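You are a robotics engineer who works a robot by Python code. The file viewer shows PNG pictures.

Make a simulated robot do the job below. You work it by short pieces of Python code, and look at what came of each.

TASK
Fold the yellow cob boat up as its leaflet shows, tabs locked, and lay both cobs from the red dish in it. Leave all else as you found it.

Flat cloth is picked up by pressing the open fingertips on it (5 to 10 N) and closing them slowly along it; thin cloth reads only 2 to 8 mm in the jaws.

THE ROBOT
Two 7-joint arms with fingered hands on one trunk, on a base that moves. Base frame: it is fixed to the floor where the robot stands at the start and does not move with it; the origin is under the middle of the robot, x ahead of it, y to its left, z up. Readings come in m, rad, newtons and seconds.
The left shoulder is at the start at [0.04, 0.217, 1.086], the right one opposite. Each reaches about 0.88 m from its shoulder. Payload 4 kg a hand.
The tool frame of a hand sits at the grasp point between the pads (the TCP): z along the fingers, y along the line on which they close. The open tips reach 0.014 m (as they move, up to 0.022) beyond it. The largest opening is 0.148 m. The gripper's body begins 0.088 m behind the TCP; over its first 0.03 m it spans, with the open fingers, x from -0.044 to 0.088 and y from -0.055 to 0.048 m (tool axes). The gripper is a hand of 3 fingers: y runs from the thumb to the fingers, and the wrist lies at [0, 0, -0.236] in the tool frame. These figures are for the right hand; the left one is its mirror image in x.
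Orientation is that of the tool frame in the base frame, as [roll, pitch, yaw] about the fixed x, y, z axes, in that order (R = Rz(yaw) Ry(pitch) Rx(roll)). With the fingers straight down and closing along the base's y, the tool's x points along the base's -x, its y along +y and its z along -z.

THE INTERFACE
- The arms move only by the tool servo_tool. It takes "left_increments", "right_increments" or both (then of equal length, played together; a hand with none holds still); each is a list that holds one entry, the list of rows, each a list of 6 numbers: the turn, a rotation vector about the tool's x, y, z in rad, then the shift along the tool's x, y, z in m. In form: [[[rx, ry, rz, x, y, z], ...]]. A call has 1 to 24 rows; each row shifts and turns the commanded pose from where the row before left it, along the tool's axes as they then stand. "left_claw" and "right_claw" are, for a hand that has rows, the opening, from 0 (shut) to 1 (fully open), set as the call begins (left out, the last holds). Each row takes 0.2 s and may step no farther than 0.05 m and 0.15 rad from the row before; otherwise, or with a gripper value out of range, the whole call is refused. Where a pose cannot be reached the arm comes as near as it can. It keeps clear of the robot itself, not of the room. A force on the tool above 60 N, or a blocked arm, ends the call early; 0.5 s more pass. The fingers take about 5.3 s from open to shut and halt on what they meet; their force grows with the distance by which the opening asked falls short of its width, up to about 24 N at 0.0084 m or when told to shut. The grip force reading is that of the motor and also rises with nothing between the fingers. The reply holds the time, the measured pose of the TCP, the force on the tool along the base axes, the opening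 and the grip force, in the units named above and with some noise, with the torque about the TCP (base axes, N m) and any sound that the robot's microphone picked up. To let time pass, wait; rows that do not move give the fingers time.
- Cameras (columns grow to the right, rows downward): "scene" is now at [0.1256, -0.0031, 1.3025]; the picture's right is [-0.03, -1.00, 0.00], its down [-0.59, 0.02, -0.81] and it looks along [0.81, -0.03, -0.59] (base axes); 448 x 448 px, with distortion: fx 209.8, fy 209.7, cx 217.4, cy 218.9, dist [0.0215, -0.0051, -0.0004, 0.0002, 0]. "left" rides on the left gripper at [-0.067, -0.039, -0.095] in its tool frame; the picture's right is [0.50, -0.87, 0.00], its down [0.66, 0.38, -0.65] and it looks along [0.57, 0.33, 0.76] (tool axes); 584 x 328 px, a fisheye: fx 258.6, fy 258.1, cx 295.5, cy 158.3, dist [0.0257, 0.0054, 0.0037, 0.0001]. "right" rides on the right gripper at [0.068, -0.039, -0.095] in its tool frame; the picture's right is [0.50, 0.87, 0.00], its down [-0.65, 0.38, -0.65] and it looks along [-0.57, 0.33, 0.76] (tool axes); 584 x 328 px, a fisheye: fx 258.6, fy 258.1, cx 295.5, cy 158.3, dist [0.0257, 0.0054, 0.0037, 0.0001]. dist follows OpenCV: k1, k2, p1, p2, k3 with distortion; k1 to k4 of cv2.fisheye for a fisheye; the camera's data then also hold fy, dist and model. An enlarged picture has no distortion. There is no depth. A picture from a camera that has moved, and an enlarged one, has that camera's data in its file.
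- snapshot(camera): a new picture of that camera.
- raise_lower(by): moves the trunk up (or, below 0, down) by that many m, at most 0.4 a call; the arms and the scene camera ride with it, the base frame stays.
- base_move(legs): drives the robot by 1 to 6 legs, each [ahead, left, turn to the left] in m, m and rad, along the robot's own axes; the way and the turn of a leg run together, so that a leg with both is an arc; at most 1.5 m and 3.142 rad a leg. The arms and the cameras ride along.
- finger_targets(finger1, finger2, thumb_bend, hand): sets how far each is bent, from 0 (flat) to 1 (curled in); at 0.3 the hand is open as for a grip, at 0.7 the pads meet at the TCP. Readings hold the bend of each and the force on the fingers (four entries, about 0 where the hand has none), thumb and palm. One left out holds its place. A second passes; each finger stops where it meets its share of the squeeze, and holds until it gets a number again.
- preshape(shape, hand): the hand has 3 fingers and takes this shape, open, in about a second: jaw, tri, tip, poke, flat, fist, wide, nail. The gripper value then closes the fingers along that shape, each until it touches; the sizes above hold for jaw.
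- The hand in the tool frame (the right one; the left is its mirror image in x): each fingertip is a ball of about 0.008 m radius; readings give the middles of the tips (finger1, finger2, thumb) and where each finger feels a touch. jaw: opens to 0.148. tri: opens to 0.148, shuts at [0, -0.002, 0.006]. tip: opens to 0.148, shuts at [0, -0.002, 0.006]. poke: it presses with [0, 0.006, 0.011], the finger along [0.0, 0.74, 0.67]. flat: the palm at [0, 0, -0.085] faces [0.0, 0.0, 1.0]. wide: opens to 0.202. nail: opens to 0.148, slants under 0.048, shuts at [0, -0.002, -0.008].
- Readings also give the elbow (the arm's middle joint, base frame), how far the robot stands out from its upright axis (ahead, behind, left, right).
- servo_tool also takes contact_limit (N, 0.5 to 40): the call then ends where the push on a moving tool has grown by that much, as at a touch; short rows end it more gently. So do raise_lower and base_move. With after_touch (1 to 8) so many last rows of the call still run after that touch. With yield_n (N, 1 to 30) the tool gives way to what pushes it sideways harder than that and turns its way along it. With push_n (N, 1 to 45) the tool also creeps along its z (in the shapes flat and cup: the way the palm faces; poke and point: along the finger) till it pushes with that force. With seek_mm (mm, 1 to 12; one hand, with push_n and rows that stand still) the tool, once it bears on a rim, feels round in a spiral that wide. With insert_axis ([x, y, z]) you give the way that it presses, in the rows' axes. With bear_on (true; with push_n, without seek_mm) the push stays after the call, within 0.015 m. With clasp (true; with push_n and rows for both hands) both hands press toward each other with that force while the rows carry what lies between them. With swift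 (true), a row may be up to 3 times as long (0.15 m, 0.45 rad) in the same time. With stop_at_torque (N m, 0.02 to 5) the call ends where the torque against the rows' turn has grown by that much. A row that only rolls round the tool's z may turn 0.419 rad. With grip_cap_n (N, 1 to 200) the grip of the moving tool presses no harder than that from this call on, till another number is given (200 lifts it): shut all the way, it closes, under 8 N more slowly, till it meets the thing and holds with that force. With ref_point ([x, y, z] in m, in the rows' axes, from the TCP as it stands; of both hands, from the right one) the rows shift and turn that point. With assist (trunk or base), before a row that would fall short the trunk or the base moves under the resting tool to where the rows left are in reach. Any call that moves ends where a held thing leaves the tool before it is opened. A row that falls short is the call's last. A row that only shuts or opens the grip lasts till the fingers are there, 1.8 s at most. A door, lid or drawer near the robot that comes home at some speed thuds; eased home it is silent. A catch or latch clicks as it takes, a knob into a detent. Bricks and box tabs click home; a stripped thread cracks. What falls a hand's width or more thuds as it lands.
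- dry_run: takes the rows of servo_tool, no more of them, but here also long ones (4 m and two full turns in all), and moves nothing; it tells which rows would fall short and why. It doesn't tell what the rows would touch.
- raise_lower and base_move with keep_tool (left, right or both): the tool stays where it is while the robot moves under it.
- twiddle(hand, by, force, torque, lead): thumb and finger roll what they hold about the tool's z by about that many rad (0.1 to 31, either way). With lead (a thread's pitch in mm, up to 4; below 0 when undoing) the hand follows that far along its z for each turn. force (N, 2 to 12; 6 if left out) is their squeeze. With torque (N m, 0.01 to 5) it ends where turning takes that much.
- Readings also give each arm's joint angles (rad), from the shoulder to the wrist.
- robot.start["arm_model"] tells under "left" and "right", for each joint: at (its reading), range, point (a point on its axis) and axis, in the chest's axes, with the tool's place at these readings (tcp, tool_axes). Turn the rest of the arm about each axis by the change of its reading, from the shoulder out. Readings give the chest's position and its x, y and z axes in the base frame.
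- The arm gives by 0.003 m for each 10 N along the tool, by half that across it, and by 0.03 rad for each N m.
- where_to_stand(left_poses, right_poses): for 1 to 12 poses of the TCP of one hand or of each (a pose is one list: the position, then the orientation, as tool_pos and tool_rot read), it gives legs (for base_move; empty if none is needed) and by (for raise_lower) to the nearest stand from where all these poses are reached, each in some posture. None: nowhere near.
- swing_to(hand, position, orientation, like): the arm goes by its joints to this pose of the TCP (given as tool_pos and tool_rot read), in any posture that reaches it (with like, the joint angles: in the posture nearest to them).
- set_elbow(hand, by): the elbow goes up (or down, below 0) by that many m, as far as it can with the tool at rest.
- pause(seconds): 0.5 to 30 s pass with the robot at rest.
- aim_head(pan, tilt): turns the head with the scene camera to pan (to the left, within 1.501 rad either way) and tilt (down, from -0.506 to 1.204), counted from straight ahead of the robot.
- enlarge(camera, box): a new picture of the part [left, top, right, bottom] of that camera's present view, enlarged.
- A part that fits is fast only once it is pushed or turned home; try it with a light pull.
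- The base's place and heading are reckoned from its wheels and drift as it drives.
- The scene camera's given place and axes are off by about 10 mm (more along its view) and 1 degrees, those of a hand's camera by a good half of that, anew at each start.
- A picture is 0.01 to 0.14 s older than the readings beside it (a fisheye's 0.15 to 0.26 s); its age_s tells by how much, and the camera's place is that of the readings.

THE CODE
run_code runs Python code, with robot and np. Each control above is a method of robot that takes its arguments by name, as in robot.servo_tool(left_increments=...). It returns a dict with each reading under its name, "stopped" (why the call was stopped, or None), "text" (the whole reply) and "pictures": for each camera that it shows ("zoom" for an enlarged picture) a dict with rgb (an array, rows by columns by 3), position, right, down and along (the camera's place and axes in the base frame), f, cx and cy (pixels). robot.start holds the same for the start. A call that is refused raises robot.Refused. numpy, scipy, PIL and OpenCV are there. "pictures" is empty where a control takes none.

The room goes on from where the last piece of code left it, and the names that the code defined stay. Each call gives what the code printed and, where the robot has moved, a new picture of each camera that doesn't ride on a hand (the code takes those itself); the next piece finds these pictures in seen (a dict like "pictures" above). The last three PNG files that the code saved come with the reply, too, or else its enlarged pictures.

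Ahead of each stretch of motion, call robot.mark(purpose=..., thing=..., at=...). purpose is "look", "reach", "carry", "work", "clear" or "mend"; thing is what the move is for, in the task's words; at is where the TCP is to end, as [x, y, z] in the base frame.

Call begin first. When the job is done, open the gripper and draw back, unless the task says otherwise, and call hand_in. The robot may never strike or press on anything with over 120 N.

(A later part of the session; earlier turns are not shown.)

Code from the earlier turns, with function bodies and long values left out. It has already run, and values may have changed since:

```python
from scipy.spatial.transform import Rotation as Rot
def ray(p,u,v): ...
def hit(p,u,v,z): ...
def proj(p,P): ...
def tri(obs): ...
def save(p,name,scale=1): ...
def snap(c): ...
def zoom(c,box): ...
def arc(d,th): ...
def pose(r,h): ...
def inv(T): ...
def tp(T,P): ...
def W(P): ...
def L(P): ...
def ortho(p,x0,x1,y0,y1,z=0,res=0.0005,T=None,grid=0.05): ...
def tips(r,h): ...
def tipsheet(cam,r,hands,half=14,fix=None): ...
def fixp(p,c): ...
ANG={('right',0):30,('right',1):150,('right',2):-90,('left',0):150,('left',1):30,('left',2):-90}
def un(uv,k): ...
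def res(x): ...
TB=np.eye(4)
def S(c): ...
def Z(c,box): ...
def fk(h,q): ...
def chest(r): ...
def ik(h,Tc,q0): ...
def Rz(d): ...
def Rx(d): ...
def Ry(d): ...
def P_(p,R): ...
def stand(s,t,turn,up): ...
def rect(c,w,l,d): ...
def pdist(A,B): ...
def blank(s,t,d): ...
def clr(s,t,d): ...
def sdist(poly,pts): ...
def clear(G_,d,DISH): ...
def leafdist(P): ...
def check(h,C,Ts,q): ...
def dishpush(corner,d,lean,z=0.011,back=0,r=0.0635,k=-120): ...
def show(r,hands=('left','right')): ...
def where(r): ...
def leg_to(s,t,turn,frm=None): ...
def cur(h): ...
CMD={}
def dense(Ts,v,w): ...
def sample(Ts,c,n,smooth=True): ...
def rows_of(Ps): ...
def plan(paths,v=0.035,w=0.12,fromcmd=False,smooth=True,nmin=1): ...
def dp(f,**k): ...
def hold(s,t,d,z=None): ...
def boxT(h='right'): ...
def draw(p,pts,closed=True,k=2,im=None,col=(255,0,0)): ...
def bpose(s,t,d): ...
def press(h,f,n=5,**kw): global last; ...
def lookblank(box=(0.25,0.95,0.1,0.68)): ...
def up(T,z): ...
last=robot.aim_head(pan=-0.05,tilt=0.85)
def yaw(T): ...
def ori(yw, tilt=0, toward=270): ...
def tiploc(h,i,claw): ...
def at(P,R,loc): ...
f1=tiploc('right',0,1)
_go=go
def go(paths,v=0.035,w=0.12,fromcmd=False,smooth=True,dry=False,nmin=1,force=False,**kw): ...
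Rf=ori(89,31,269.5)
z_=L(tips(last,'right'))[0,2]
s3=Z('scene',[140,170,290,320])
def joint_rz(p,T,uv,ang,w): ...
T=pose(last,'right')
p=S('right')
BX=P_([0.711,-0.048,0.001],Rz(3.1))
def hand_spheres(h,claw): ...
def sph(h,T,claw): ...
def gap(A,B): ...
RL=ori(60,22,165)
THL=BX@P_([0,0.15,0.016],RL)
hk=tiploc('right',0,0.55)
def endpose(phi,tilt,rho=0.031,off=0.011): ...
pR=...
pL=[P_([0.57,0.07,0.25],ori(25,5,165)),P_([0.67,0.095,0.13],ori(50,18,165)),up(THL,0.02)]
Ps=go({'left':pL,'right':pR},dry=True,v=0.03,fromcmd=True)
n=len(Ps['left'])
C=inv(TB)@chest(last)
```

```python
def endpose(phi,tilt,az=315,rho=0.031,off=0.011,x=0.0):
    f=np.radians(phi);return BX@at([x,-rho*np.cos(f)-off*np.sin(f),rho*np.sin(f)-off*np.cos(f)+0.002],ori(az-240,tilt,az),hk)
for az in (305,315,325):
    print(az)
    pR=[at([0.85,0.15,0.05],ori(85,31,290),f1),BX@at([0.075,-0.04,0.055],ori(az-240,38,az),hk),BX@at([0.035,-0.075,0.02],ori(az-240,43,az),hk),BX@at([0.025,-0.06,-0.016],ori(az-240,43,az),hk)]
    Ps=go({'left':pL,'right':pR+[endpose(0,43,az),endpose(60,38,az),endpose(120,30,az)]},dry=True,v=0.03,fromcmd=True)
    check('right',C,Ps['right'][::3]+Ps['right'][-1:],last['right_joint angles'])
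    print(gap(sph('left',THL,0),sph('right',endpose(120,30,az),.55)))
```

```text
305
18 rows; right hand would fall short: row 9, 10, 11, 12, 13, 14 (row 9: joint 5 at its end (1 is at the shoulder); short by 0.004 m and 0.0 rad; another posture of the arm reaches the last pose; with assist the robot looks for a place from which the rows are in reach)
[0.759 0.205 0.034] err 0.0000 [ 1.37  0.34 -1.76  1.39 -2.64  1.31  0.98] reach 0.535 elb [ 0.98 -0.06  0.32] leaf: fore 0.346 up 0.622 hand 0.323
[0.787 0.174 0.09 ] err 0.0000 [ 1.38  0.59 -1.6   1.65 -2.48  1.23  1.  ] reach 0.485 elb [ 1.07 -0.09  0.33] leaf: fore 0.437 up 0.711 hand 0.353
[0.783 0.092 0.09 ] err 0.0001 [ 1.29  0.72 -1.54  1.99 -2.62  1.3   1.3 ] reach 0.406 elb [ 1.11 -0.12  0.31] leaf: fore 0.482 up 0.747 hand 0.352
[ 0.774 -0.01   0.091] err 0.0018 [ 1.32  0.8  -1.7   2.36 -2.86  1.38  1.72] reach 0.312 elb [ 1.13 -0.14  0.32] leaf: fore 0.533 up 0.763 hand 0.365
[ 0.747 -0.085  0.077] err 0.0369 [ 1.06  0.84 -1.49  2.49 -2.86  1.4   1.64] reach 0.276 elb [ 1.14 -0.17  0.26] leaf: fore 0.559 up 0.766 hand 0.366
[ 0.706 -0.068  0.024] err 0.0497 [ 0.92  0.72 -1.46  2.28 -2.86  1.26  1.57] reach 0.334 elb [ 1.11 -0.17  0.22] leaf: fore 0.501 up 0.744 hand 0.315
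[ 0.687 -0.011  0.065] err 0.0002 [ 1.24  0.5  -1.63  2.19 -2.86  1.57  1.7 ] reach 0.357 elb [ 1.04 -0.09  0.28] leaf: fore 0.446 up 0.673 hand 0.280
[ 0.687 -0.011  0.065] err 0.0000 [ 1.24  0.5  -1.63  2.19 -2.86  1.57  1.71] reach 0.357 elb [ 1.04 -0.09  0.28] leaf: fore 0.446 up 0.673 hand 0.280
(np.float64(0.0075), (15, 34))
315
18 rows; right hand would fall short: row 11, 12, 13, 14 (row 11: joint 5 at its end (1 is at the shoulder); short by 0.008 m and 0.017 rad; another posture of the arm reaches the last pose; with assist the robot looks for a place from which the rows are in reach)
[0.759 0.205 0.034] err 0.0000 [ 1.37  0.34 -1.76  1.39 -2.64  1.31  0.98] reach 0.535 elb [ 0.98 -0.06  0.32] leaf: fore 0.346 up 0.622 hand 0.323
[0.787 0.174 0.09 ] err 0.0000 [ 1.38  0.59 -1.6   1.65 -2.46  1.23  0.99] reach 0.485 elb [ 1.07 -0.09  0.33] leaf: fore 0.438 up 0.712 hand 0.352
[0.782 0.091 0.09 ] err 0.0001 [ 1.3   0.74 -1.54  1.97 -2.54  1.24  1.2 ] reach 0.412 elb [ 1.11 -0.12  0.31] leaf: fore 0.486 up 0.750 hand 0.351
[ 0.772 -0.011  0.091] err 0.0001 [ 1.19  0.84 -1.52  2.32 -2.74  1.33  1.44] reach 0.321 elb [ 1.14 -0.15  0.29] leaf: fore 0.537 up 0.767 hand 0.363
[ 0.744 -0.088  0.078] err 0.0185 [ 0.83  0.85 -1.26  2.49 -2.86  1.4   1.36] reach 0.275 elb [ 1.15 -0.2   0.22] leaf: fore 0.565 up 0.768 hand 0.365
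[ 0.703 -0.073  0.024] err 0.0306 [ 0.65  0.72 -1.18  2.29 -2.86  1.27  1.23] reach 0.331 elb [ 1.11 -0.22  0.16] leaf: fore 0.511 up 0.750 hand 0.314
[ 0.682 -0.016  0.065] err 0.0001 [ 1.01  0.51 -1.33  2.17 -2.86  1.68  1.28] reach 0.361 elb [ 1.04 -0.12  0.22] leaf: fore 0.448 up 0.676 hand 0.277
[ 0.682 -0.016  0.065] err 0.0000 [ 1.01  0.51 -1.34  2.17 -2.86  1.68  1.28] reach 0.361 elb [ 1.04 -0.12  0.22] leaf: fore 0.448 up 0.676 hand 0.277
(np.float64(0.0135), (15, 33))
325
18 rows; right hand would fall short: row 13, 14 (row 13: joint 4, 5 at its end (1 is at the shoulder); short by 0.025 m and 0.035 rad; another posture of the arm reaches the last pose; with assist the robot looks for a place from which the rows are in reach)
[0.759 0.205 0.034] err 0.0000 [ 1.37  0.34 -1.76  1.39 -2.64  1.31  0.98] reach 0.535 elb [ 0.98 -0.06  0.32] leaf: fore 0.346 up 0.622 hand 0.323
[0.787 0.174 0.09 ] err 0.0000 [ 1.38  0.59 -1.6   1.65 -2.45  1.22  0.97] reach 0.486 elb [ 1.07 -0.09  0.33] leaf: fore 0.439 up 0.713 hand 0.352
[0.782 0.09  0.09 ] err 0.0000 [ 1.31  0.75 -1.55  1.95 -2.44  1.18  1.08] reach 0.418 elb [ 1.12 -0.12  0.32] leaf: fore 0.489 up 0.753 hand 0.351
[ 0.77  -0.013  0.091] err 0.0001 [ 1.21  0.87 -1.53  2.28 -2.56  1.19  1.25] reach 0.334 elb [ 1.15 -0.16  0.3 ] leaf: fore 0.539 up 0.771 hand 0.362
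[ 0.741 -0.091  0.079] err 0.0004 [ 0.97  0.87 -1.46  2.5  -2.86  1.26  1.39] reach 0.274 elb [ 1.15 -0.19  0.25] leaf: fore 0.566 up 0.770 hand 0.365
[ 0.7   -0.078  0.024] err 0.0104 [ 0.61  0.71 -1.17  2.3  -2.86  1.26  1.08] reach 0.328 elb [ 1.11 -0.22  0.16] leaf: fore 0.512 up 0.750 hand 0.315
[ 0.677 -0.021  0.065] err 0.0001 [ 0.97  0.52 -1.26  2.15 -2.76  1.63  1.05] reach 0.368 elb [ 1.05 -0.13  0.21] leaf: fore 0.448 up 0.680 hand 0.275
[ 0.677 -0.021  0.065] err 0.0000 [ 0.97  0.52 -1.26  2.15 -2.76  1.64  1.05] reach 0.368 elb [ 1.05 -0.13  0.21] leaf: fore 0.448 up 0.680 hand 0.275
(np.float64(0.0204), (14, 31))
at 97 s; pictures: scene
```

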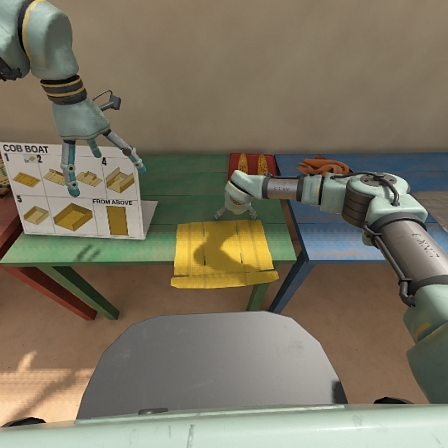

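```python
hk=tiploc('right',0,0.45)
for az in (290,300,315):
    print(az)
    pR=[at([0.85,0.15,0.05],ori(85,28,285),f1),BX@at([0.075,-0.03,0.05],ori(az-240,22,az),hk),BX@at([0.035,-0.066,0.02],ori(az-240,24,az),hk),BX@at([0.025,-0.056,-0.013],ori(az-240,29,az),hk)]
    Ps=go({'left':pL,'right':pR+[endpose(0,30,az),endpose(60,26,az),endpose(120,22,az)]},dry=True,v=0.03,fromcmd=True)
    check('right',C,Ps['right'][::3]+Ps['right'][-1:],last['right_joint angles'])
    print(gap(sph('left',THL,0),sph('right',endpose(120,22,az),.45)))
    print(tp(inv(BX)@endpose(0,30,az),[tiploc('right',i,.45) for i in range(3)]))
```

```text
290
17 rows; right hand would fall short: row 13, 14 (row 13: joint 5 at its end (1 is at the shoulder); short by 0.025 m and 0.052 rad; another posture of the arm reaches the last pose; with assist the robot looks for a place from which the rows are in reach)
[0.759 0.205 0.034] err 0.0000 [ 1.37  0.34 -1.76  1.39 -2.64  1.31  0.98] reach 0.535 elb [ 0.98 -0.06  0.32] leaf: fore 0.346 up 0.622 hand 0.323
[0.785 0.173 0.085] err 0.0000 [ 1.41  0.53 -1.63  1.59 -2.46  1.32  0.98] reach 0.496 elb [ 1.05 -0.08  0.34] leaf: fore 0.417 up 0.692 hand 0.351
[0.783 0.088 0.082] err 0.0001 [ 1.37  0.62 -1.6   1.91 -2.57  1.51  1.36] reach 0.427 elb [ 1.08 -0.1   0.33] leaf: fore 0.447 up 0.720 hand 0.352
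[ 0.777 -0.011  0.076] err 0.0001 [ 1.3   0.65 -1.6   2.24 -2.75  1.72  1.74] reach 0.343 elb [ 1.09 -0.11  0.31] leaf: fore 0.486 up 0.728 hand 0.366
[ 0.741 -0.078  0.049] err 0.0012 [ 1.55  0.43 -2.09  2.4  -2.86  1.55  2.38] reach 0.301 elb [ 1.02 -0.06  0.37] leaf: fore 0.493 up 0.666 hand 0.353
[ 0.699 -0.047  0.023] err 0.0097 [ 1.72  0.14 -2.38  2.23 -2.86  1.25  2.81] reach 0.347 elb [ 0.92 -0.04  0.42] leaf: fore 0.442 up 0.589 hand 0.299
[ 0.697 -0.009  0.056] err 0.0001 [ 1.82  0.19 -2.31  2.11 -2.5   1.04  2.6 ] reach 0.378 elb [ 0.94 -0.05  0.46] leaf: fore 0.420 up 0.619 hand 0.286
(np.float64(0.0182), (15, 33))
[[-0.     -0.031  -0.009 ]
 [-0.052   0.0072  0.022 ]
 [ 0.0153  0.0316  0.022 ]]
300
17 rows; right hand would fall short: row 13, 14 (row 13: joint 5 at its end (1 is at the shoulder); short by 0.022 m and 0.052 rad; another posture of the arm reaches the last pose; with assist the robot looks for a place from which the rows are in reach)
[0.759 0.205 0.034] err 0.0000 [ 1.37  0.34 -1.76  1.39 -2.64  1.31  0.98] reach 0.535 elb [ 0.98 -0.06  0.32] leaf: fore 0.346 up 0.622 hand 0.323
[0.785 0.173 0.085] err 0.0000 [ 1.41  0.53 -1.63  1.59 -2.45  1.32  0.97] reach 0.496 elb [ 1.05 -0.08  0.34] leaf: fore 0.418 up 0.693 hand 0.351
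[0.782 0.087 0.082] err 0.0001 [ 1.37  0.63 -1.6   1.9  -2.52  1.46  1.27] reach 0.429 elb [ 1.08 -0.1   0.33] leaf: fore 0.450 up 0.724 hand 0.350
[ 0.773 -0.012  0.076] err 0.0001 [ 1.31  0.68 -1.6   2.23 -2.67  1.62  1.59] reach 0.346 elb [ 1.1  -0.11  0.31] leaf: fore 0.490 up 0.735 hand 0.362
[ 0.736 -0.08   0.05 ] err 0.0007 [ 1.42  0.52 -1.93  2.4  -2.86  1.58  2.06] reach 0.301 elb [ 1.05 -0.08  0.33] leaf: fore 0.497 up 0.690 hand 0.350
[ 0.694 -0.049  0.023] err 0.0106 [ 1.6   0.3  -2.23  2.22 -2.86  1.25  2.45] reach 0.348 elb [ 0.97 -0.05  0.38] leaf: fore 0.447 up 0.627 hand 0.296
[ 0.691 -0.012  0.056] err 0.0001 [ 1.71  0.31 -2.16  2.11 -2.51  1.13  2.25] reach 0.378 elb [ 0.97 -0.05  0.42] leaf: fore 0.423 up 0.639 hand 0.282
(np.float64(0.0137), (15, 32))
[[-0.     -0.031  -0.009 ]
 [-0.0578 -0.0024  0.022 ]
 [ 0.0041  0.0333  0.022 ]]
315
17 rows; right hand would fall short: row 13, 14 (row 13: joint 5 at its end (1 is at the shoulder); short by 0.006 m and 0.017 rad; another posture of the arm reaches the last pose; with assist the robot looks for a place from which the rows are in reach)
[0.759 0.205 0.034] err 0.0000 [ 1.37  0.34 -1.76  1.39 -2.64  1.31  0.98] reach 0.535 elb [ 0.98 -0.06  0.32] leaf: fore 0.346 up 0.622 hand 0.323
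[0.785 0.172 0.085] err 0.0000 [ 1.41  0.54 -1.63  1.59 -2.43  1.31  0.95] reach 0.497 elb [ 1.05 -0.08  0.34] leaf: fore 0.420 up 0.694 hand 0.351
[0.78  0.086 0.082] err 0.0001 [ 1.38  0.65 -1.61  1.88 -2.43  1.39  1.12] reach 0.433 elb [ 1.09 -0.1   0.33] leaf: fore 0.455 up 0.729 hand 0.349
[ 0.768 -0.015  0.076] err 0.0001 [ 1.32  0.71 -1.61  2.2  -2.54  1.49  1.35] reach 0.353 elb [ 1.11 -0.12  0.32] leaf: fore 0.494 up 0.744 hand 0.358
[ 0.73  -0.086  0.052] err 0.0001 [ 1.22  0.61 -1.67  2.38 -2.81  1.61  1.57] reach 0.305 elb [ 1.08 -0.11  0.28] leaf: fore 0.501 up 0.714 hand 0.347
[ 0.688 -0.055  0.022] err 0.0030 [ 1.35  0.49 -1.94  2.23 -2.86  1.28  1.88] reach 0.347 elb [ 1.04 -0.08  0.31] leaf: fore 0.457 up 0.676 hand 0.293
[ 0.684 -0.018  0.056] err 0.0001 [ 1.48  0.44 -1.87  2.09 -2.51  1.29  1.69] reach 0.382 elb [ 1.02 -0.06  0.35] leaf: fore 0.426 up 0.663 hand 0.278
(np.float64(0.0162), (15, 31))
[[ 0.     -0.031  -0.009 ]
 [-0.0632 -0.0184  0.022 ]
 [-0.0126  0.0322  0.022 ]]
at 97 s; pictures: scene
```

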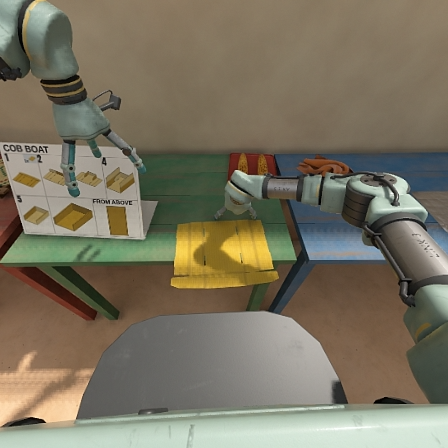

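```python
az=305
pR=[at([0.85,0.15,0.05],ori(85,28,285),f1),BX@at([0.075,-0.03,0.05],ori(az-240,22,az),hk),BX@at([0.035,-0.066,0.02],ori(az-240,24,az),hk),BX@at([0.025,-0.056,-0.013],ori(az-240,29,az),hk)]
Ps,_,_=plan({'right':pR+[endpose(0,30,az),endpose(60,26,az),endpose(120,22,az)]},v=0.03,fromcmd=True)
for dz in (-0.06,-0.12):
    check('right',up(C,dz),Ps['right'][::2]+Ps['right'][-1:],last['right_joint angles']);print()
print(robot.where_to_stand(left_poses=[[*W(THL[:3,3]),*Rot.from_matrix((TB@THL)[:3,:3]).as_euler('xyz')]],right_poses=[[*W(T[:3,3]),*Rot.from_matrix((TB@T)[:3,:3]).as_euler('xyz')] for T in pR[-1:]])['text'])
```

```text
[0.759 0.205 0.034] err 0.0000 [ 1.48  0.37 -1.74  1.47 -2.57  1.4   0.93] reach 0.520 elb [ 0.99 -0.06  0.29] leaf: fore 0.346 up 0.623 hand 0.323
[0.785 0.188 0.085] err 0.0000 [ 1.53  0.52 -1.63  1.58 -2.39  1.39  0.87] reach 0.499 elb [ 1.05 -0.07  0.31] leaf: fore 0.410 up 0.682 hand 0.352
[0.784 0.149 0.084] err 0.0000 [ 1.51  0.58 -1.59  1.72 -2.37  1.44  0.99] reach 0.471 elb [ 1.06 -0.08  0.31] leaf: fore 0.429 up 0.701 hand 0.350
[0.781 0.087 0.082] err 0.0000 [ 1.49  0.65 -1.57  1.93 -2.4   1.52  1.18] reach 0.421 elb [ 1.09 -0.09  0.31] leaf: fore 0.452 up 0.718 hand 0.350
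[0.775 0.018 0.078] err 0.0001 [ 1.46  0.69 -1.55  2.16 -2.46  1.61  1.4 ] reach 0.363 elb [ 1.1 -0.1  0.3] leaf: fore 0.479 up 0.726 hand 0.356
[ 0.767 -0.04   0.073] err 0.0000 [ 1.43  0.69 -1.55  2.36 -2.54  1.68  1.59] reach 0.312 elb [ 1.1  -0.11  0.29] leaf: fore 0.503 up 0.725 hand 0.364
[ 0.734 -0.082  0.051] err 0.0001 [ 1.37  0.57 -1.62  2.46 -2.74  1.78  1.76] reach 0.282 elb [ 1.06 -0.09  0.26] leaf: fore 0.499 up 0.691 hand 0.349
[ 0.708 -0.068  0.014] err 0.0034 [ 1.57  0.45 -2.05  2.4  -2.86  1.41  2.19] reach 0.301 elb [ 1.03 -0.07  0.32] leaf: fore 0.473 up 0.661 hand 0.316
[ 0.691 -0.044  0.05 ] err 0.0001 [ 1.66  0.42 -1.95  2.3  -2.59  1.37  2.08] reach 0.328 elb [ 1.01 -0.06  0.35] leaf: fore 0.451 up 0.655 hand 0.293
[ 0.688 -0.014  0.056] err 0.0001 [ 1.69  0.41 -1.92  2.16 -2.4   1.31  1.93] reach 0.365 elb [ 1.01 -0.06  0.36] leaf: fore 0.425 up 0.654 hand 0.280

[0.759 0.205 0.034] err 0.0000 [ 1.59  0.38 -1.72  1.51 -2.5   1.48  0.87] reach 0.513 elb [ 1.   -0.06  0.27] leaf: fore 0.346 up 0.622 hand 0.323
[0.785 0.188 0.085] err 0.0000 [ 1.63  0.52 -1.6   1.59 -2.32  1.48  0.81] reach 0.498 elb [ 1.05 -0.07  0.29] leaf: fore 0.410 up 0.676 hand 0.352
[0.784 0.149 0.084] err 0.0000 [ 1.62  0.58 -1.56  1.72 -2.3   1.53  0.93] reach 0.470 elb [ 1.07 -0.08  0.29] leaf: fore 0.429 up 0.693 hand 0.350
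[0.781 0.087 0.082] err 0.0000 [ 1.61  0.65 -1.53  1.93 -2.3   1.61  1.13] reach 0.421 elb [ 1.09 -0.09  0.28] leaf: fore 0.452 up 0.707 hand 0.350
[0.775 0.018 0.078] err 0.0000 [ 1.59  0.69 -1.5   2.17 -2.33  1.68  1.36] reach 0.363 elb [ 1.1  -0.1   0.28] leaf: fore 0.479 up 0.714 hand 0.356
[ 0.767 -0.04   0.073] err 0.0000 [ 1.56  0.69 -1.47  2.36 -2.38  1.74  1.56] reach 0.311 elb [ 1.1  -0.1   0.27] leaf: fore 0.503 up 0.713 hand 0.364
[ 0.734 -0.082  0.051] err 0.0001 [ 1.51  0.57 -1.52  2.49 -2.55  1.82  1.76] reach 0.275 elb [ 1.06 -0.08  0.25] leaf: fore 0.499 up 0.682 hand 0.349
[ 0.708 -0.068  0.014] err 0.0000 [ 1.41  0.53 -1.61  2.47 -2.81  1.77  1.82] reach 0.281 elb [ 1.05 -0.08  0.22] leaf: fore 0.475 up 0.663 hand 0.316
[ 0.691 -0.044  0.05 ] err 0.0001 [ 1.49  0.47 -1.51  2.32 -2.58  1.79  1.71] reach 0.321 elb [ 1.03 -0.07  0.25] leaf: fore 0.451 up 0.647 hand 0.293
[ 0.688 -0.014  0.056] err 0.0000 [ 1.51  0.45 -1.49  2.17 -2.47  1.77  1.59] reach 0.361 elb [ 1.02 -0.06  0.25] leaf: fore 0.425 up 0.643 hand 0.280

legs: [[0.075, -0.075, 0.0]]
by: 0.0
at 97 s; pictures: scene
```

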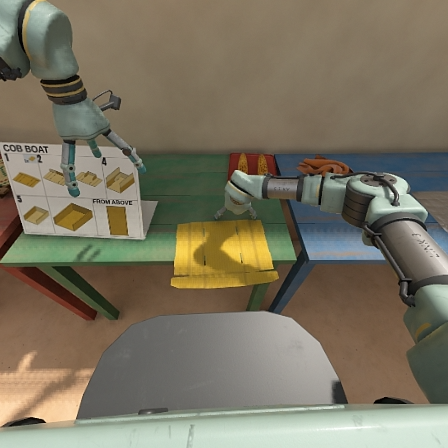

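```python
hk=tiploc('right',0,0.5)
def endpose(phi,tilt,az=315,yw=65,rho=0.031,off=0.011,x=0.02):
    f=np.radians(phi);return BX@at([x,-rho*np.cos(f)-off*np.sin(f),rho*np.sin(f)-off*np.cos(f)+0.002],ori(yw,tilt,az),hk)
for az,tl in ((310,26),(318,27)):
    pR=[at([0.85,0.15,0.05],ori(85,28,285),f1),BX@at([0.085,-0.03,0.05],ori(72,22,az),hk),BX@at([0.045,-0.066,0.02],ori(65,23,az),hk),BX@at([0.035,-0.056,-0.011],ori(65,tl,az),hk)]
    Ps=go({'left':pL,'right':pR+[endpose(0,tl,az),endpose(60,24,az),endpose(120,22,az-10)]},dry=True,v=0.03,fromcmd=True)
    print(gap(sph('left',THL,0),sph('right',endpose(120,22,az-10),.5)))
    print(tp(inv(BX)@endpose(0,tl,az),[tiploc('right',i,.5) for i in range(3)]))
```

```text
16 rows; right hand would fall short: row 13 (row 13: joint 5 at its end (1 is at the shoulder); short by 0.009 m and 0.017 rad; another posture of the arm reaches the last pose; with assist the robot looks for a place from which the rows are in reach)
(np.float64(0.0113), (15, 33))
[[ 0.02   -0.031  -0.009 ]
 [-0.046  -0.0035  0.022 ]
 [ 0.0174  0.0417  0.019 ]]
16 rows; every row is in reach
(np.float64(0.0109), (15, 33))
[[ 0.02   -0.031  -0.009 ]
 [-0.0446 -0.0035  0.0248]
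 [ 0.0178  0.0425  0.0169]]
at 97 s; pictures: scene
```

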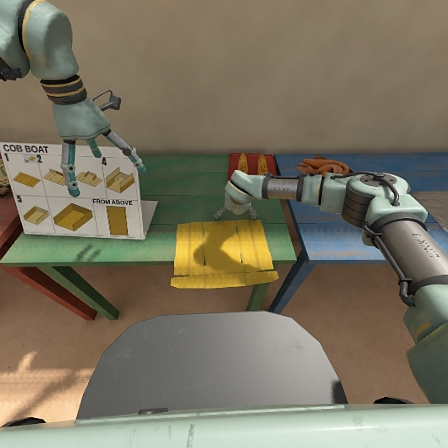

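```python
robot.mark(purpose='reach',thing='yellow cob boat (hold its floor, get under its end wall)',at=W(pR[-1][:3,3]).tolist())
pL[-1]=up(THL,0.014)
go({'left':pL,'right':pR},v=0.022,fromcmd=True,claw={'left':0.0,'right':0.5})
go({'left':[up(THL,-0.01)]},v=0.003,contact_limit=6)
def shift(h,d,n=2,**kw):
    global last
    R=cur(h)[:3,:3];row=[0,0,0,*map(float,R.T@np.array(d)/n)]
    last=robot.servo_tool(**{h+'_increments':[[row]*n]},**kw);show(last,[h])
    if h in CMD: CMD[h]=P_(CMD[h][:3,3]+d,CMD[h][:3,:3])
shift('left',[0,0,-0.004])
def look(hands=('left','right'),box=(150,170,300,320)):
    global VS,VH
    VS=Z('scene',box);save(VS,'a.png',2);VH={h:S(h) for h in hands}
    for h,n in zip(hands,'bc'): save(VH[h],n+'.png',2)
look()
```

```text
t 101.8 stopped: None
  extra {"left joints allow a turn about the tool's z of": [2.967, -3.316], "right joints allow a turn about the tool's z of": [1.222, -5.236]}
  left tcp [0.7028 0.1007 0.0312] F [-0.3  0.3 -0.1] w 0.0025 ff [0.0, 0.1, 0.0, 0.1, 0.0, 0.0] q [ 1.13  0.17 -1.18  1.15 -2.31  1.7  -0.16] elb [ 0.43 -0.09  0.25]
    tips [[0.6963, 0.1001, 0.0218], [0.7087, 0.0931, 0.0279], [0.7108, 0.1103, 0.0268]]
  right tcp [ 0.7286 -0.0704  0.0134] F [ 0.   1.1 -0.2] w 0.0735 ff [0.1, 0.0, 0.0, 0.0, 0.0, 0.0] q [ 1.16  0.65 -1.74  2.3  -2.87  1.4   1.81] elb [ 1.09 -0.12  0.26]
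    tips [[0.7503, -0.1005, -0.0118], [0.6849, -0.077, 0.0226], [0.7444, -0.0278, 0.013]]
    err [-0.0001 -0.001   0.0002] [0.0004 0.001  0.0024]
    err [ 0.0015  0.001  -0.0019] [-0.0059 -0.0074  0.004 ]
t 103.9 stopped: stopped in row 8 (left hand): the force on the tool changed by as much as was asked; the commanded pose now lies on the row's line, as far along as the tool got
  extra {"left joints allow a turn about the tool's z of": [2.967, -3.316], 'stopped in row 8 (left hand)': "the force on the tool changed by as much as was asked; the commanded pose now lies on the row's line, as far along as the tool got"}
  left tcp [0.7033 0.1019 0.0184] F [ 1.  -0.3  1.7] w 0.0 ff [0.0, 0.0, 0.0, 0.0, 0.0, 0.0] q [ 1.12  0.16 -1.19  1.13 -2.3   1.68 -0.17] elb [ 0.43 -0.09  0.24]
    tips [[0.6996, 0.1013, 0.01], [0.7099, 0.0956, 0.014], [0.7094, 0.1094, 0.0132]]
    err [0.0004 0.0001 0.0114] [0.0004 0.001  0.0024]
t 104.9 stopped: None
  extra {'left_touch': [[-0.0034, -0.0021, 0.0102], None, None], "left joints allow a turn about the tool's z of": [2.967, -3.316]}
  left tcp [0.703  0.1013 0.0177] F [0.  0.3 5.2] w 0.0 ff [10.6, 0.1, 0.0, 0.0, 0.0, 0.0] q [ 1.11  0.16 -1.19  1.13 -2.31  1.67 -0.16] elb [ 0.43 -0.09  0.24]
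    tips [[0.6998, 0.1013, 0.011], [0.7097, 0.0963, 0.0142], [0.7089, 0.109, 0.0138]]
at 105 s; pictures: scene, a.png, b.png, c.png
```

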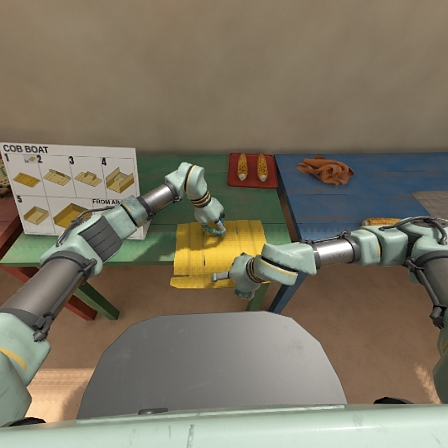

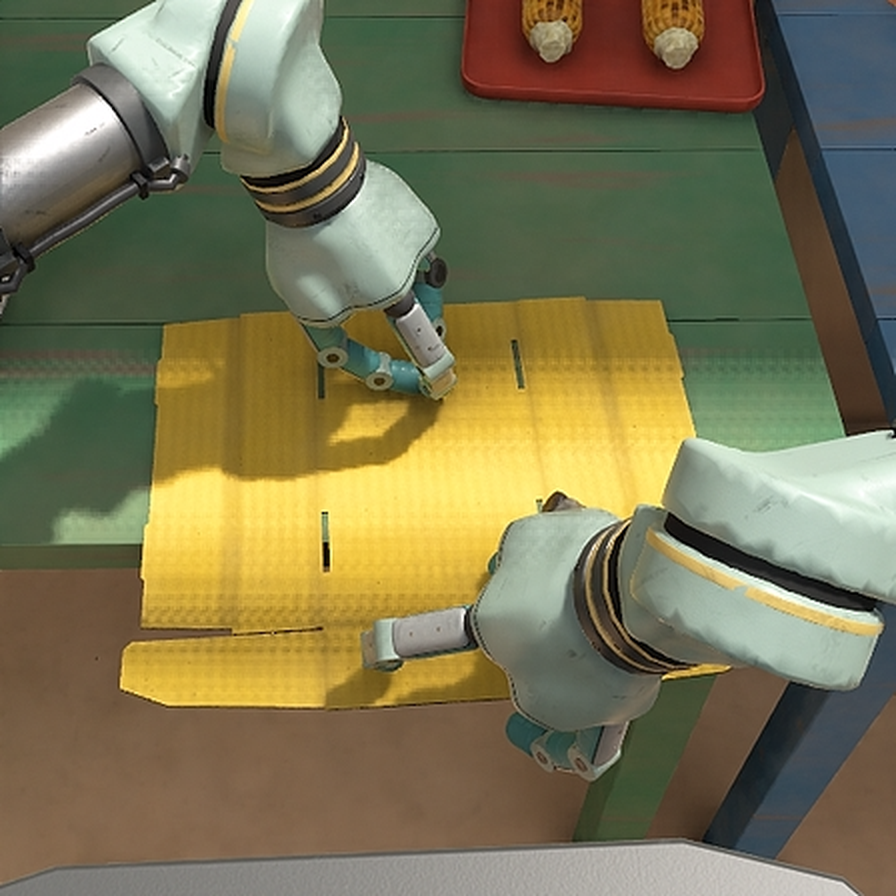

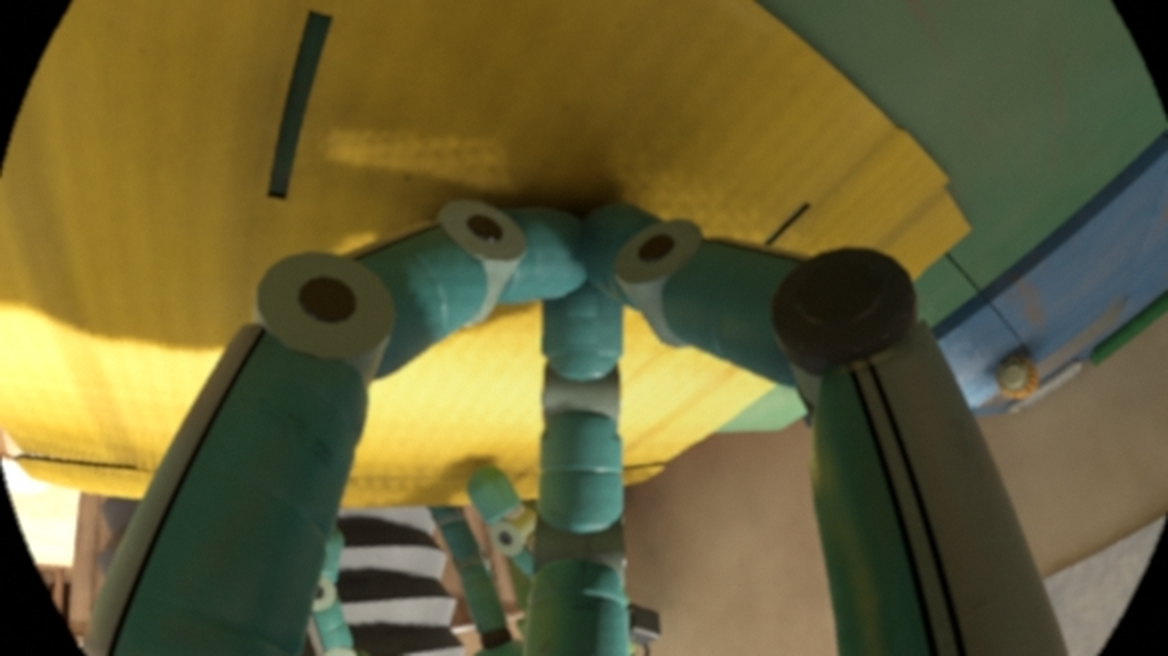

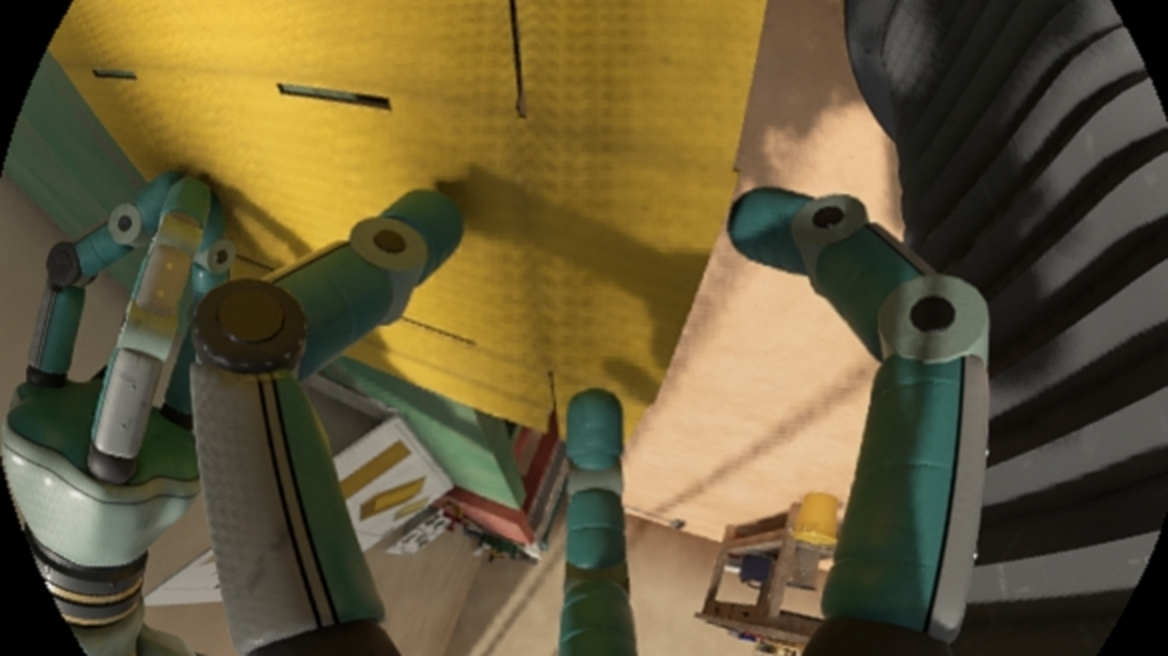

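```python
shift('left',[0,0,-0.004])
robot.mark(purpose='work',thing='yellow cob boat (fold the end wall up)',at=W(endpose(120,22,308)[:3,3]).tolist())
go({'right':[endpose(0,27,318),endpose(20,26,318),endpose(40,25,318),endpose(65,24,318)]},v=0.008,fromcmd=True)
print(last['left_ft_force'])
look()
```

```text
t 105.8 stopped: None
  extra {"left joints allow a turn about the tool's z of": [2.967, -3.491]}
  left tcp [0.7023 0.1022 0.0146] F [-1.5  1.3 10.5] w 0.0014 ff [0.0, 0.0, 0.0, 0.1, 0.0, 0.0] q [ 1.11  0.16 -1.19  1.12 -2.3   1.66 -0.17] elb [ 0.43 -0.09  0.24]
    tips [[0.6998, 0.1023, 0.0084], [0.7092, 0.0978, 0.0119], [0.7067, 0.1086, 0.0111]]
t 108.1 stopped: None
  extra {'right_touch': [[0.0362, 0.0182, 0.005], None, None], "right joints allow a turn about the tool's z of": [1.571, -5.76]}
  right tcp [ 0.7109 -0.0368  0.0474] F [ 1.4 -2.  -2.1] w 0.074 ff [2.7, 0.0, 0.0, 0.1, 0.0, 0.0] q [ 1.26  0.58 -1.67  2.21 -2.67  1.44  1.72] elb [ 1.07 -0.1   0.29]
    tips [[0.733, -0.069, 0.0233], [0.6669, -0.0431, 0.0551], [0.7268, 0.0058, 0.0464]]
    err [ 0.0016  0.0017 -0.0024] [-0.0044 -0.012   0.0049]
[0.1, 1.9, 11.0]
at 108 s; pictures: scene, a.png, b.png, c.png
```

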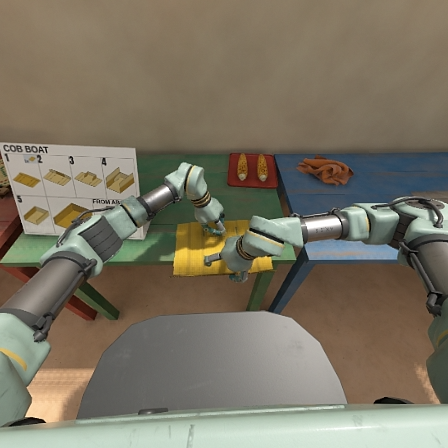

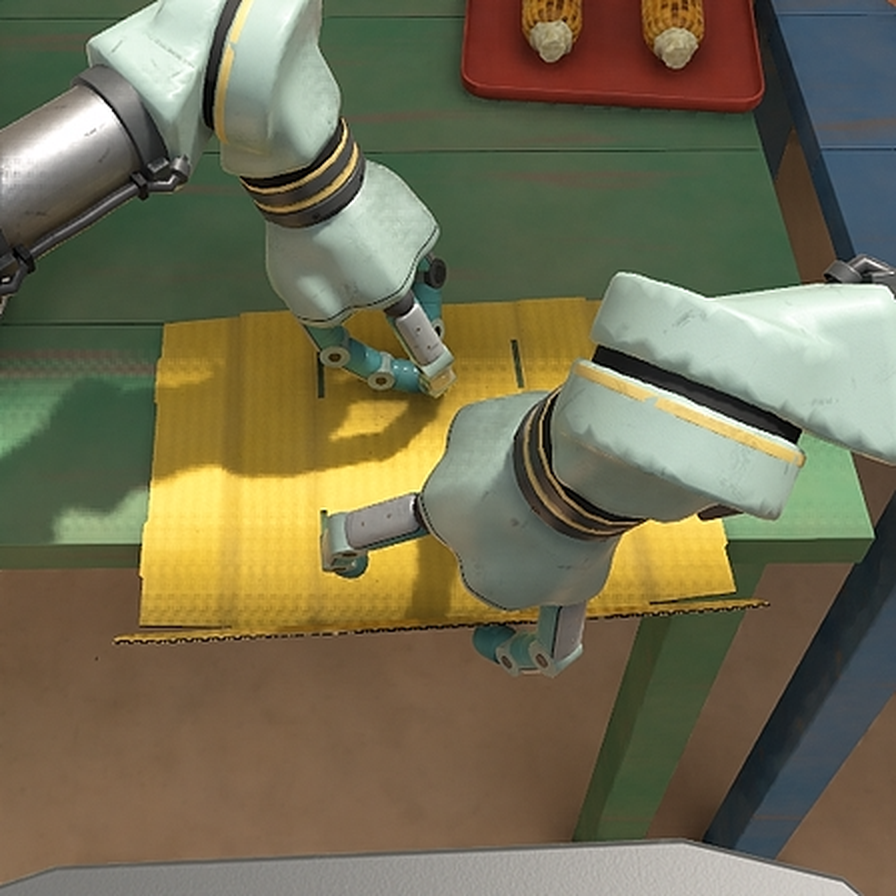

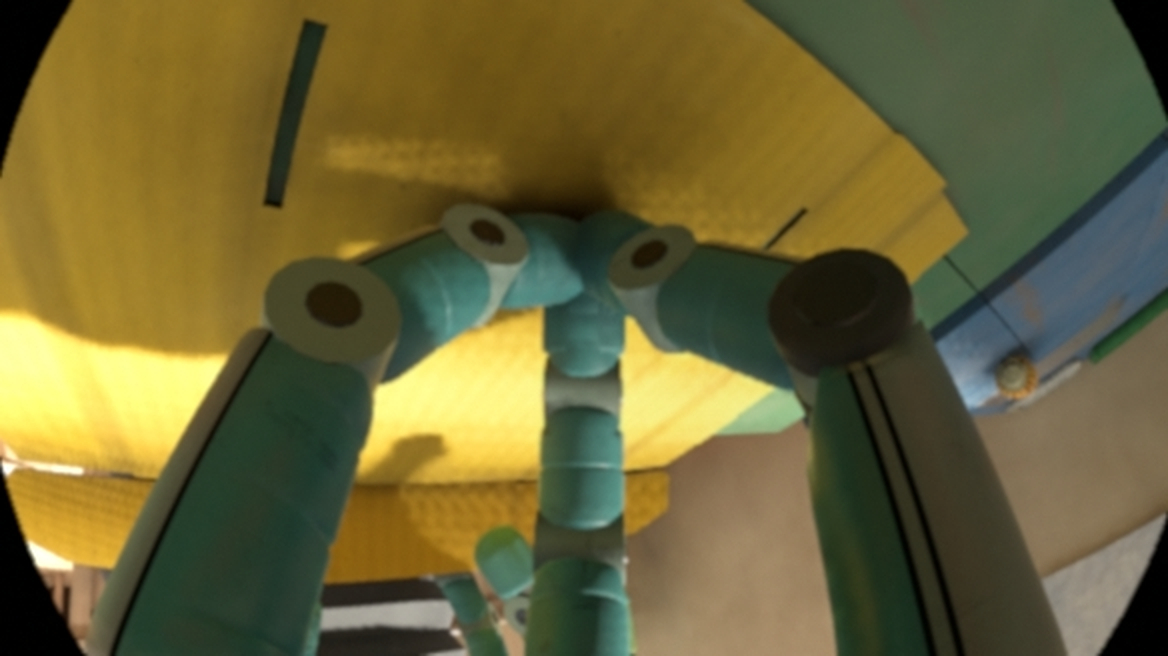

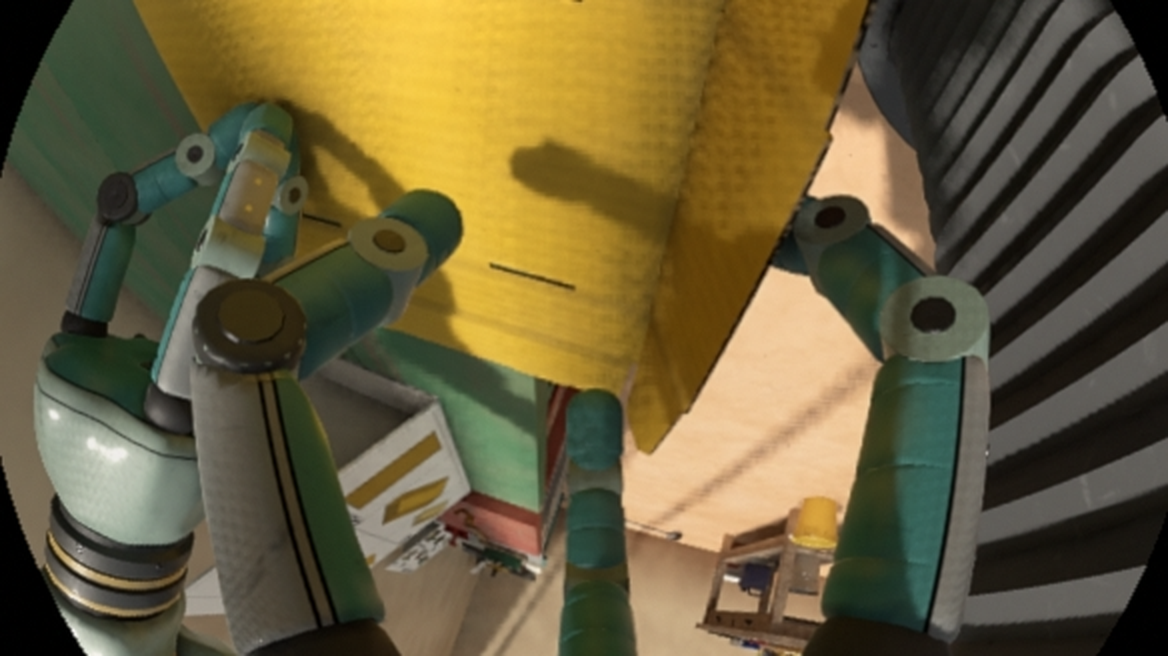

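```python
go({'right':[endpose(85,23,315),endpose(103,22,312),endpose(120,22,310)]},v=0.008,fromcmd=True)
pA=S('right')
go({'right':[endpose(100,22,312),endpose(84,22,315)]},v=0.008,fromcmd=True)
print(last['left_ft_force'])
look()
# model of the folded blank
def panels(e=0,el=0,er=0,L_=(0,0,0),R_=(0,0,0)):
    out={'base':np.array([[-.0635,0,0],[.0635,0,0],[.0635,.212,0],[-.0635,.212,0]])}
    E=P_([0,0,0],Rx(-e));out['end']=tp(E,[[-.061,0,0],[.061,0,0],[.061,-.0435,0],[-.061,-.0435,0]])
    for n,sg,a,w in (('l',-1,el,L_),('r',1,er,R_)):
        out['ear'+n]=tp(E@P_([sg*.061,0,0],Ry(-sg*a)),np.array([[0,-.001,0],[.098,-.001,0],[.102,-.004,0],[.102,-.026,0],[.077,-.037,0],[0,-.042,0]])*[sg,1,1])
        A=P_([sg*.0635,0,0],Ry(-sg*w[0]));out['wall'+n]=tp(A,np.array([[0,0,0],[.0435,0,0],[.0435,.212,0],[0,.212,0]])*[sg,1,1])
        B=A@P_([sg*.0435,0,0],Ry(-sg*w[1]))@P_([sg*.0055,0,0],Ry(-sg*w[2]))
        out['flap'+n]=tp(B,np.array([[0,.003,0],[.0425,.005,0],[.0425,.207,0],[0,.209,0]])*[sg,1,1])
    return {k:v+[0,0,0.001] for k,v in out.items()}
def overlay(p,k=2,**a):
    im=None
    for n,v in panels(**a).items(): im=draw(p,tp(BX,v),k=k,im=im)
    return im
save(overlay(pA,e=120),'b.png');save(overlay(VH['right'],e=85),'c.png');save(overlay(VS,e=85),'a.png')
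```

```text
t 109.6 stopped: None
  extra {'right_touch': [[0.039, 0.0178, 0.0148], None, None], "right joints allow a turn about the tool's z of": [1.745, -5.585]}
  right tcp [ 0.7073 -0.0088  0.0565] F [ 0.3 -1.7 -0.2] w 0.0728 ff [2.2, 0.1, 0.1, 0.0, 0.0, 0.0] q [ 1.34  0.52 -1.69  2.12 -2.6   1.47  1.68] elb [ 1.05 -0.08  0.31]
    tips [[0.7299, -0.0401, 0.0349], [0.6629, -0.0148, 0.0613], [0.7235, 0.0336, 0.057]]
    err [ 0.0007  0.0008 -0.0012] [-0.0092 -0.0073  0.0022]
t 110.8 stopped: None
  extra {'right_touch': [[0.0372, 0.015, 0.0082], None, None], "right joints allow a turn about the tool's z of": [1.745, -5.76]}
  right tcp [ 0.7085 -0.0277  0.054 ] F [-0.  -1.1 -0.4] w 0.0735 ff [0.6, 0.0, 0.0, 0.1, 0.1, 0.1] q [ 1.32  0.54 -1.69  2.17 -2.61  1.47  1.7 ] elb [ 1.06 -0.09  0.3 ]
    tips [[0.7333, -0.0592, 0.0317], [0.6642, -0.0338, 0.0598], [0.7245, 0.0148, 0.0532]]
    err [ 0.0004  0.0017 -0.0008] [-0.0055 -0.0048  0.0039]
[0.3, 1.5, 11.0]
at 111 s; pictures: scene, b.png, c.png, a.png
```

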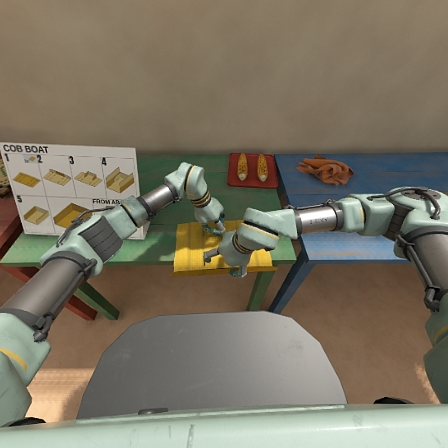

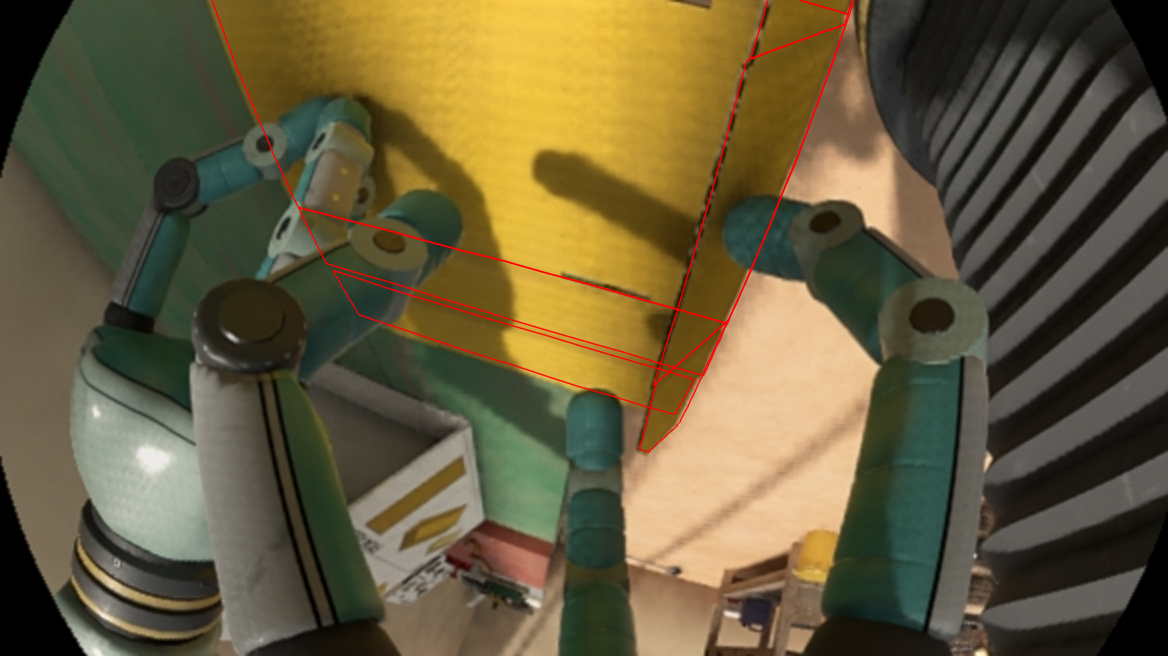

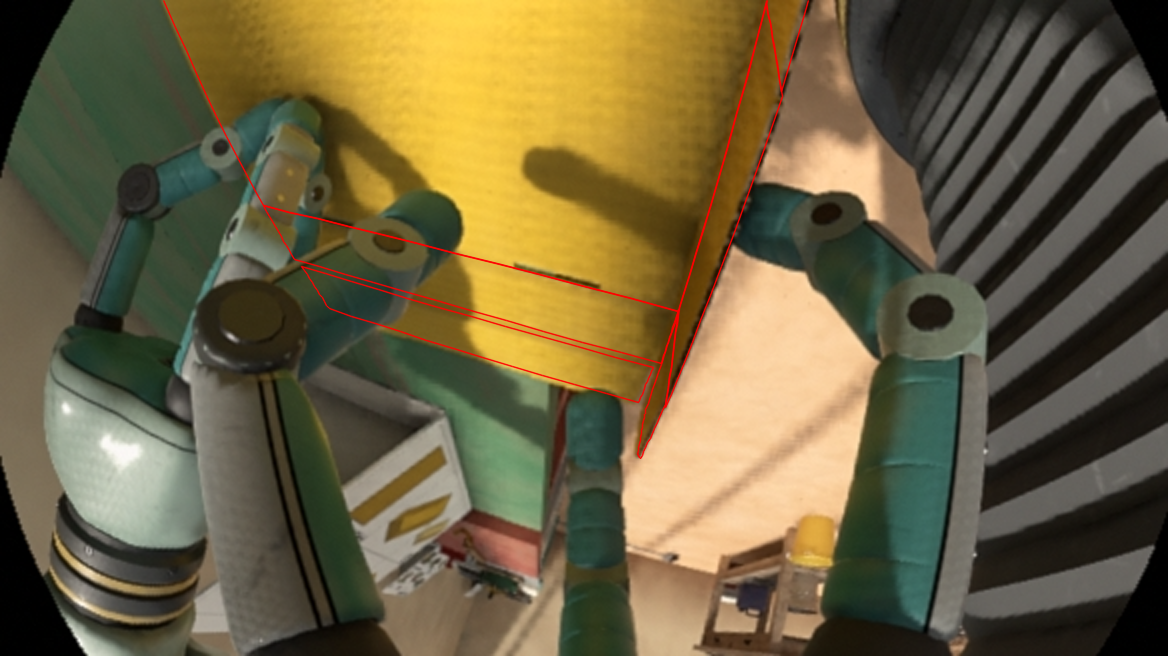

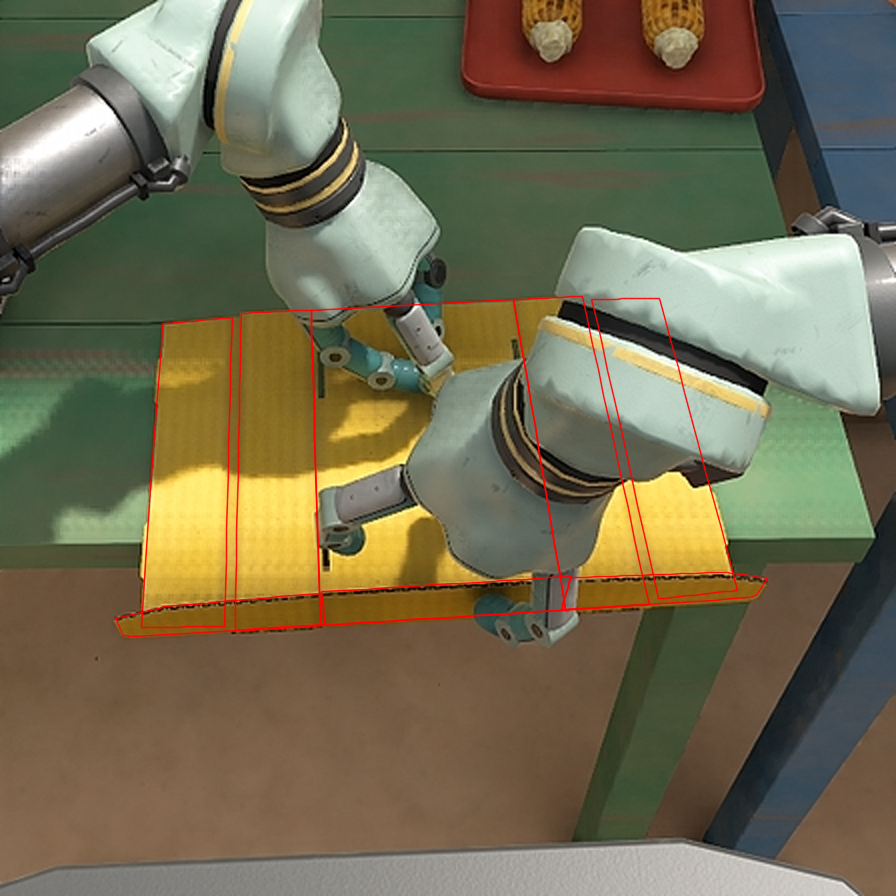

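```python
SL=sph('left',cur('left'),0)
pp=[endpose(105,22,312,x=0.03),endpose(128,23,310,x=0.04),endpose(148,25,308,x=0.043)]
print([gap(SL,sph('right',T,.5)) for T in pp])
go({'right':pp},v=0.009,fromcmd=True)
pA=S('right')
go({'right':[endpose(120,23,310,x=0.04,off=0.013),endpose(95,22,312,x=0.035,off=0.013),endpose(80,22,315,x=0.03,off=0.015)]},v=0.012,fromcmd=True)
look()
save(overlay(pA,e=148),'b.png');save(overlay(VH['right'],e=90),'c.png');save(overlay(VS,e=90),'a.png')
```

```text
[(np.float64(0.023), (15, 34)), (np.float64(0.0201), (15, 35)), (np.float64(0.0184), (16, 35))]
t 112.5 stopped: None
  extra {'right_touch': [[0.0417, 0.0205, 0.014], None, None], "right joints allow a turn about the tool's z of": [1.745, -5.585]}
  right tcp [0.7304 0.0039 0.0542] F [-0.  -4.6  4.6] w 0.074 ff [6.4, 0.0, 0.0, 0.0, 0.0, 0.1] q [ 1.31  0.6  -1.68  2.13 -2.64  1.41  1.65] elb [ 1.07 -0.1   0.31]
    tips [[0.7525, -0.0289, 0.0291], [0.686, -0.0021, 0.0597], [0.7469, 0.0462, 0.0562]]
    err [ 0.0009 -0.0012  0.001 ] [-0.01   -0.0048  0.006 ]
t 113.7 stopped: None
  extra {"right joints allow a turn about the tool's z of": [1.745, -5.76]}
  right tcp [ 0.7186 -0.0318  0.0517] F [-0.3 -0.2  0.4] w 0.0734 ff [0.1, 0.0, 0.1, 0.0, 0.0, 0.1] q [ 1.31  0.57 -1.7   2.2  -2.63  1.46  1.71] elb [ 1.06 -0.09  0.31]
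    tips [[0.7426, -0.0617, 0.029], [0.6743, -0.038, 0.0575], [0.7345, 0.0107, 0.0511]]
    err [ 0.0002  0.003  -0.0014] [-0.0036 -0.0081  0.0015]
at 114 s; pictures: scene, b.png, c.png, a.png
```

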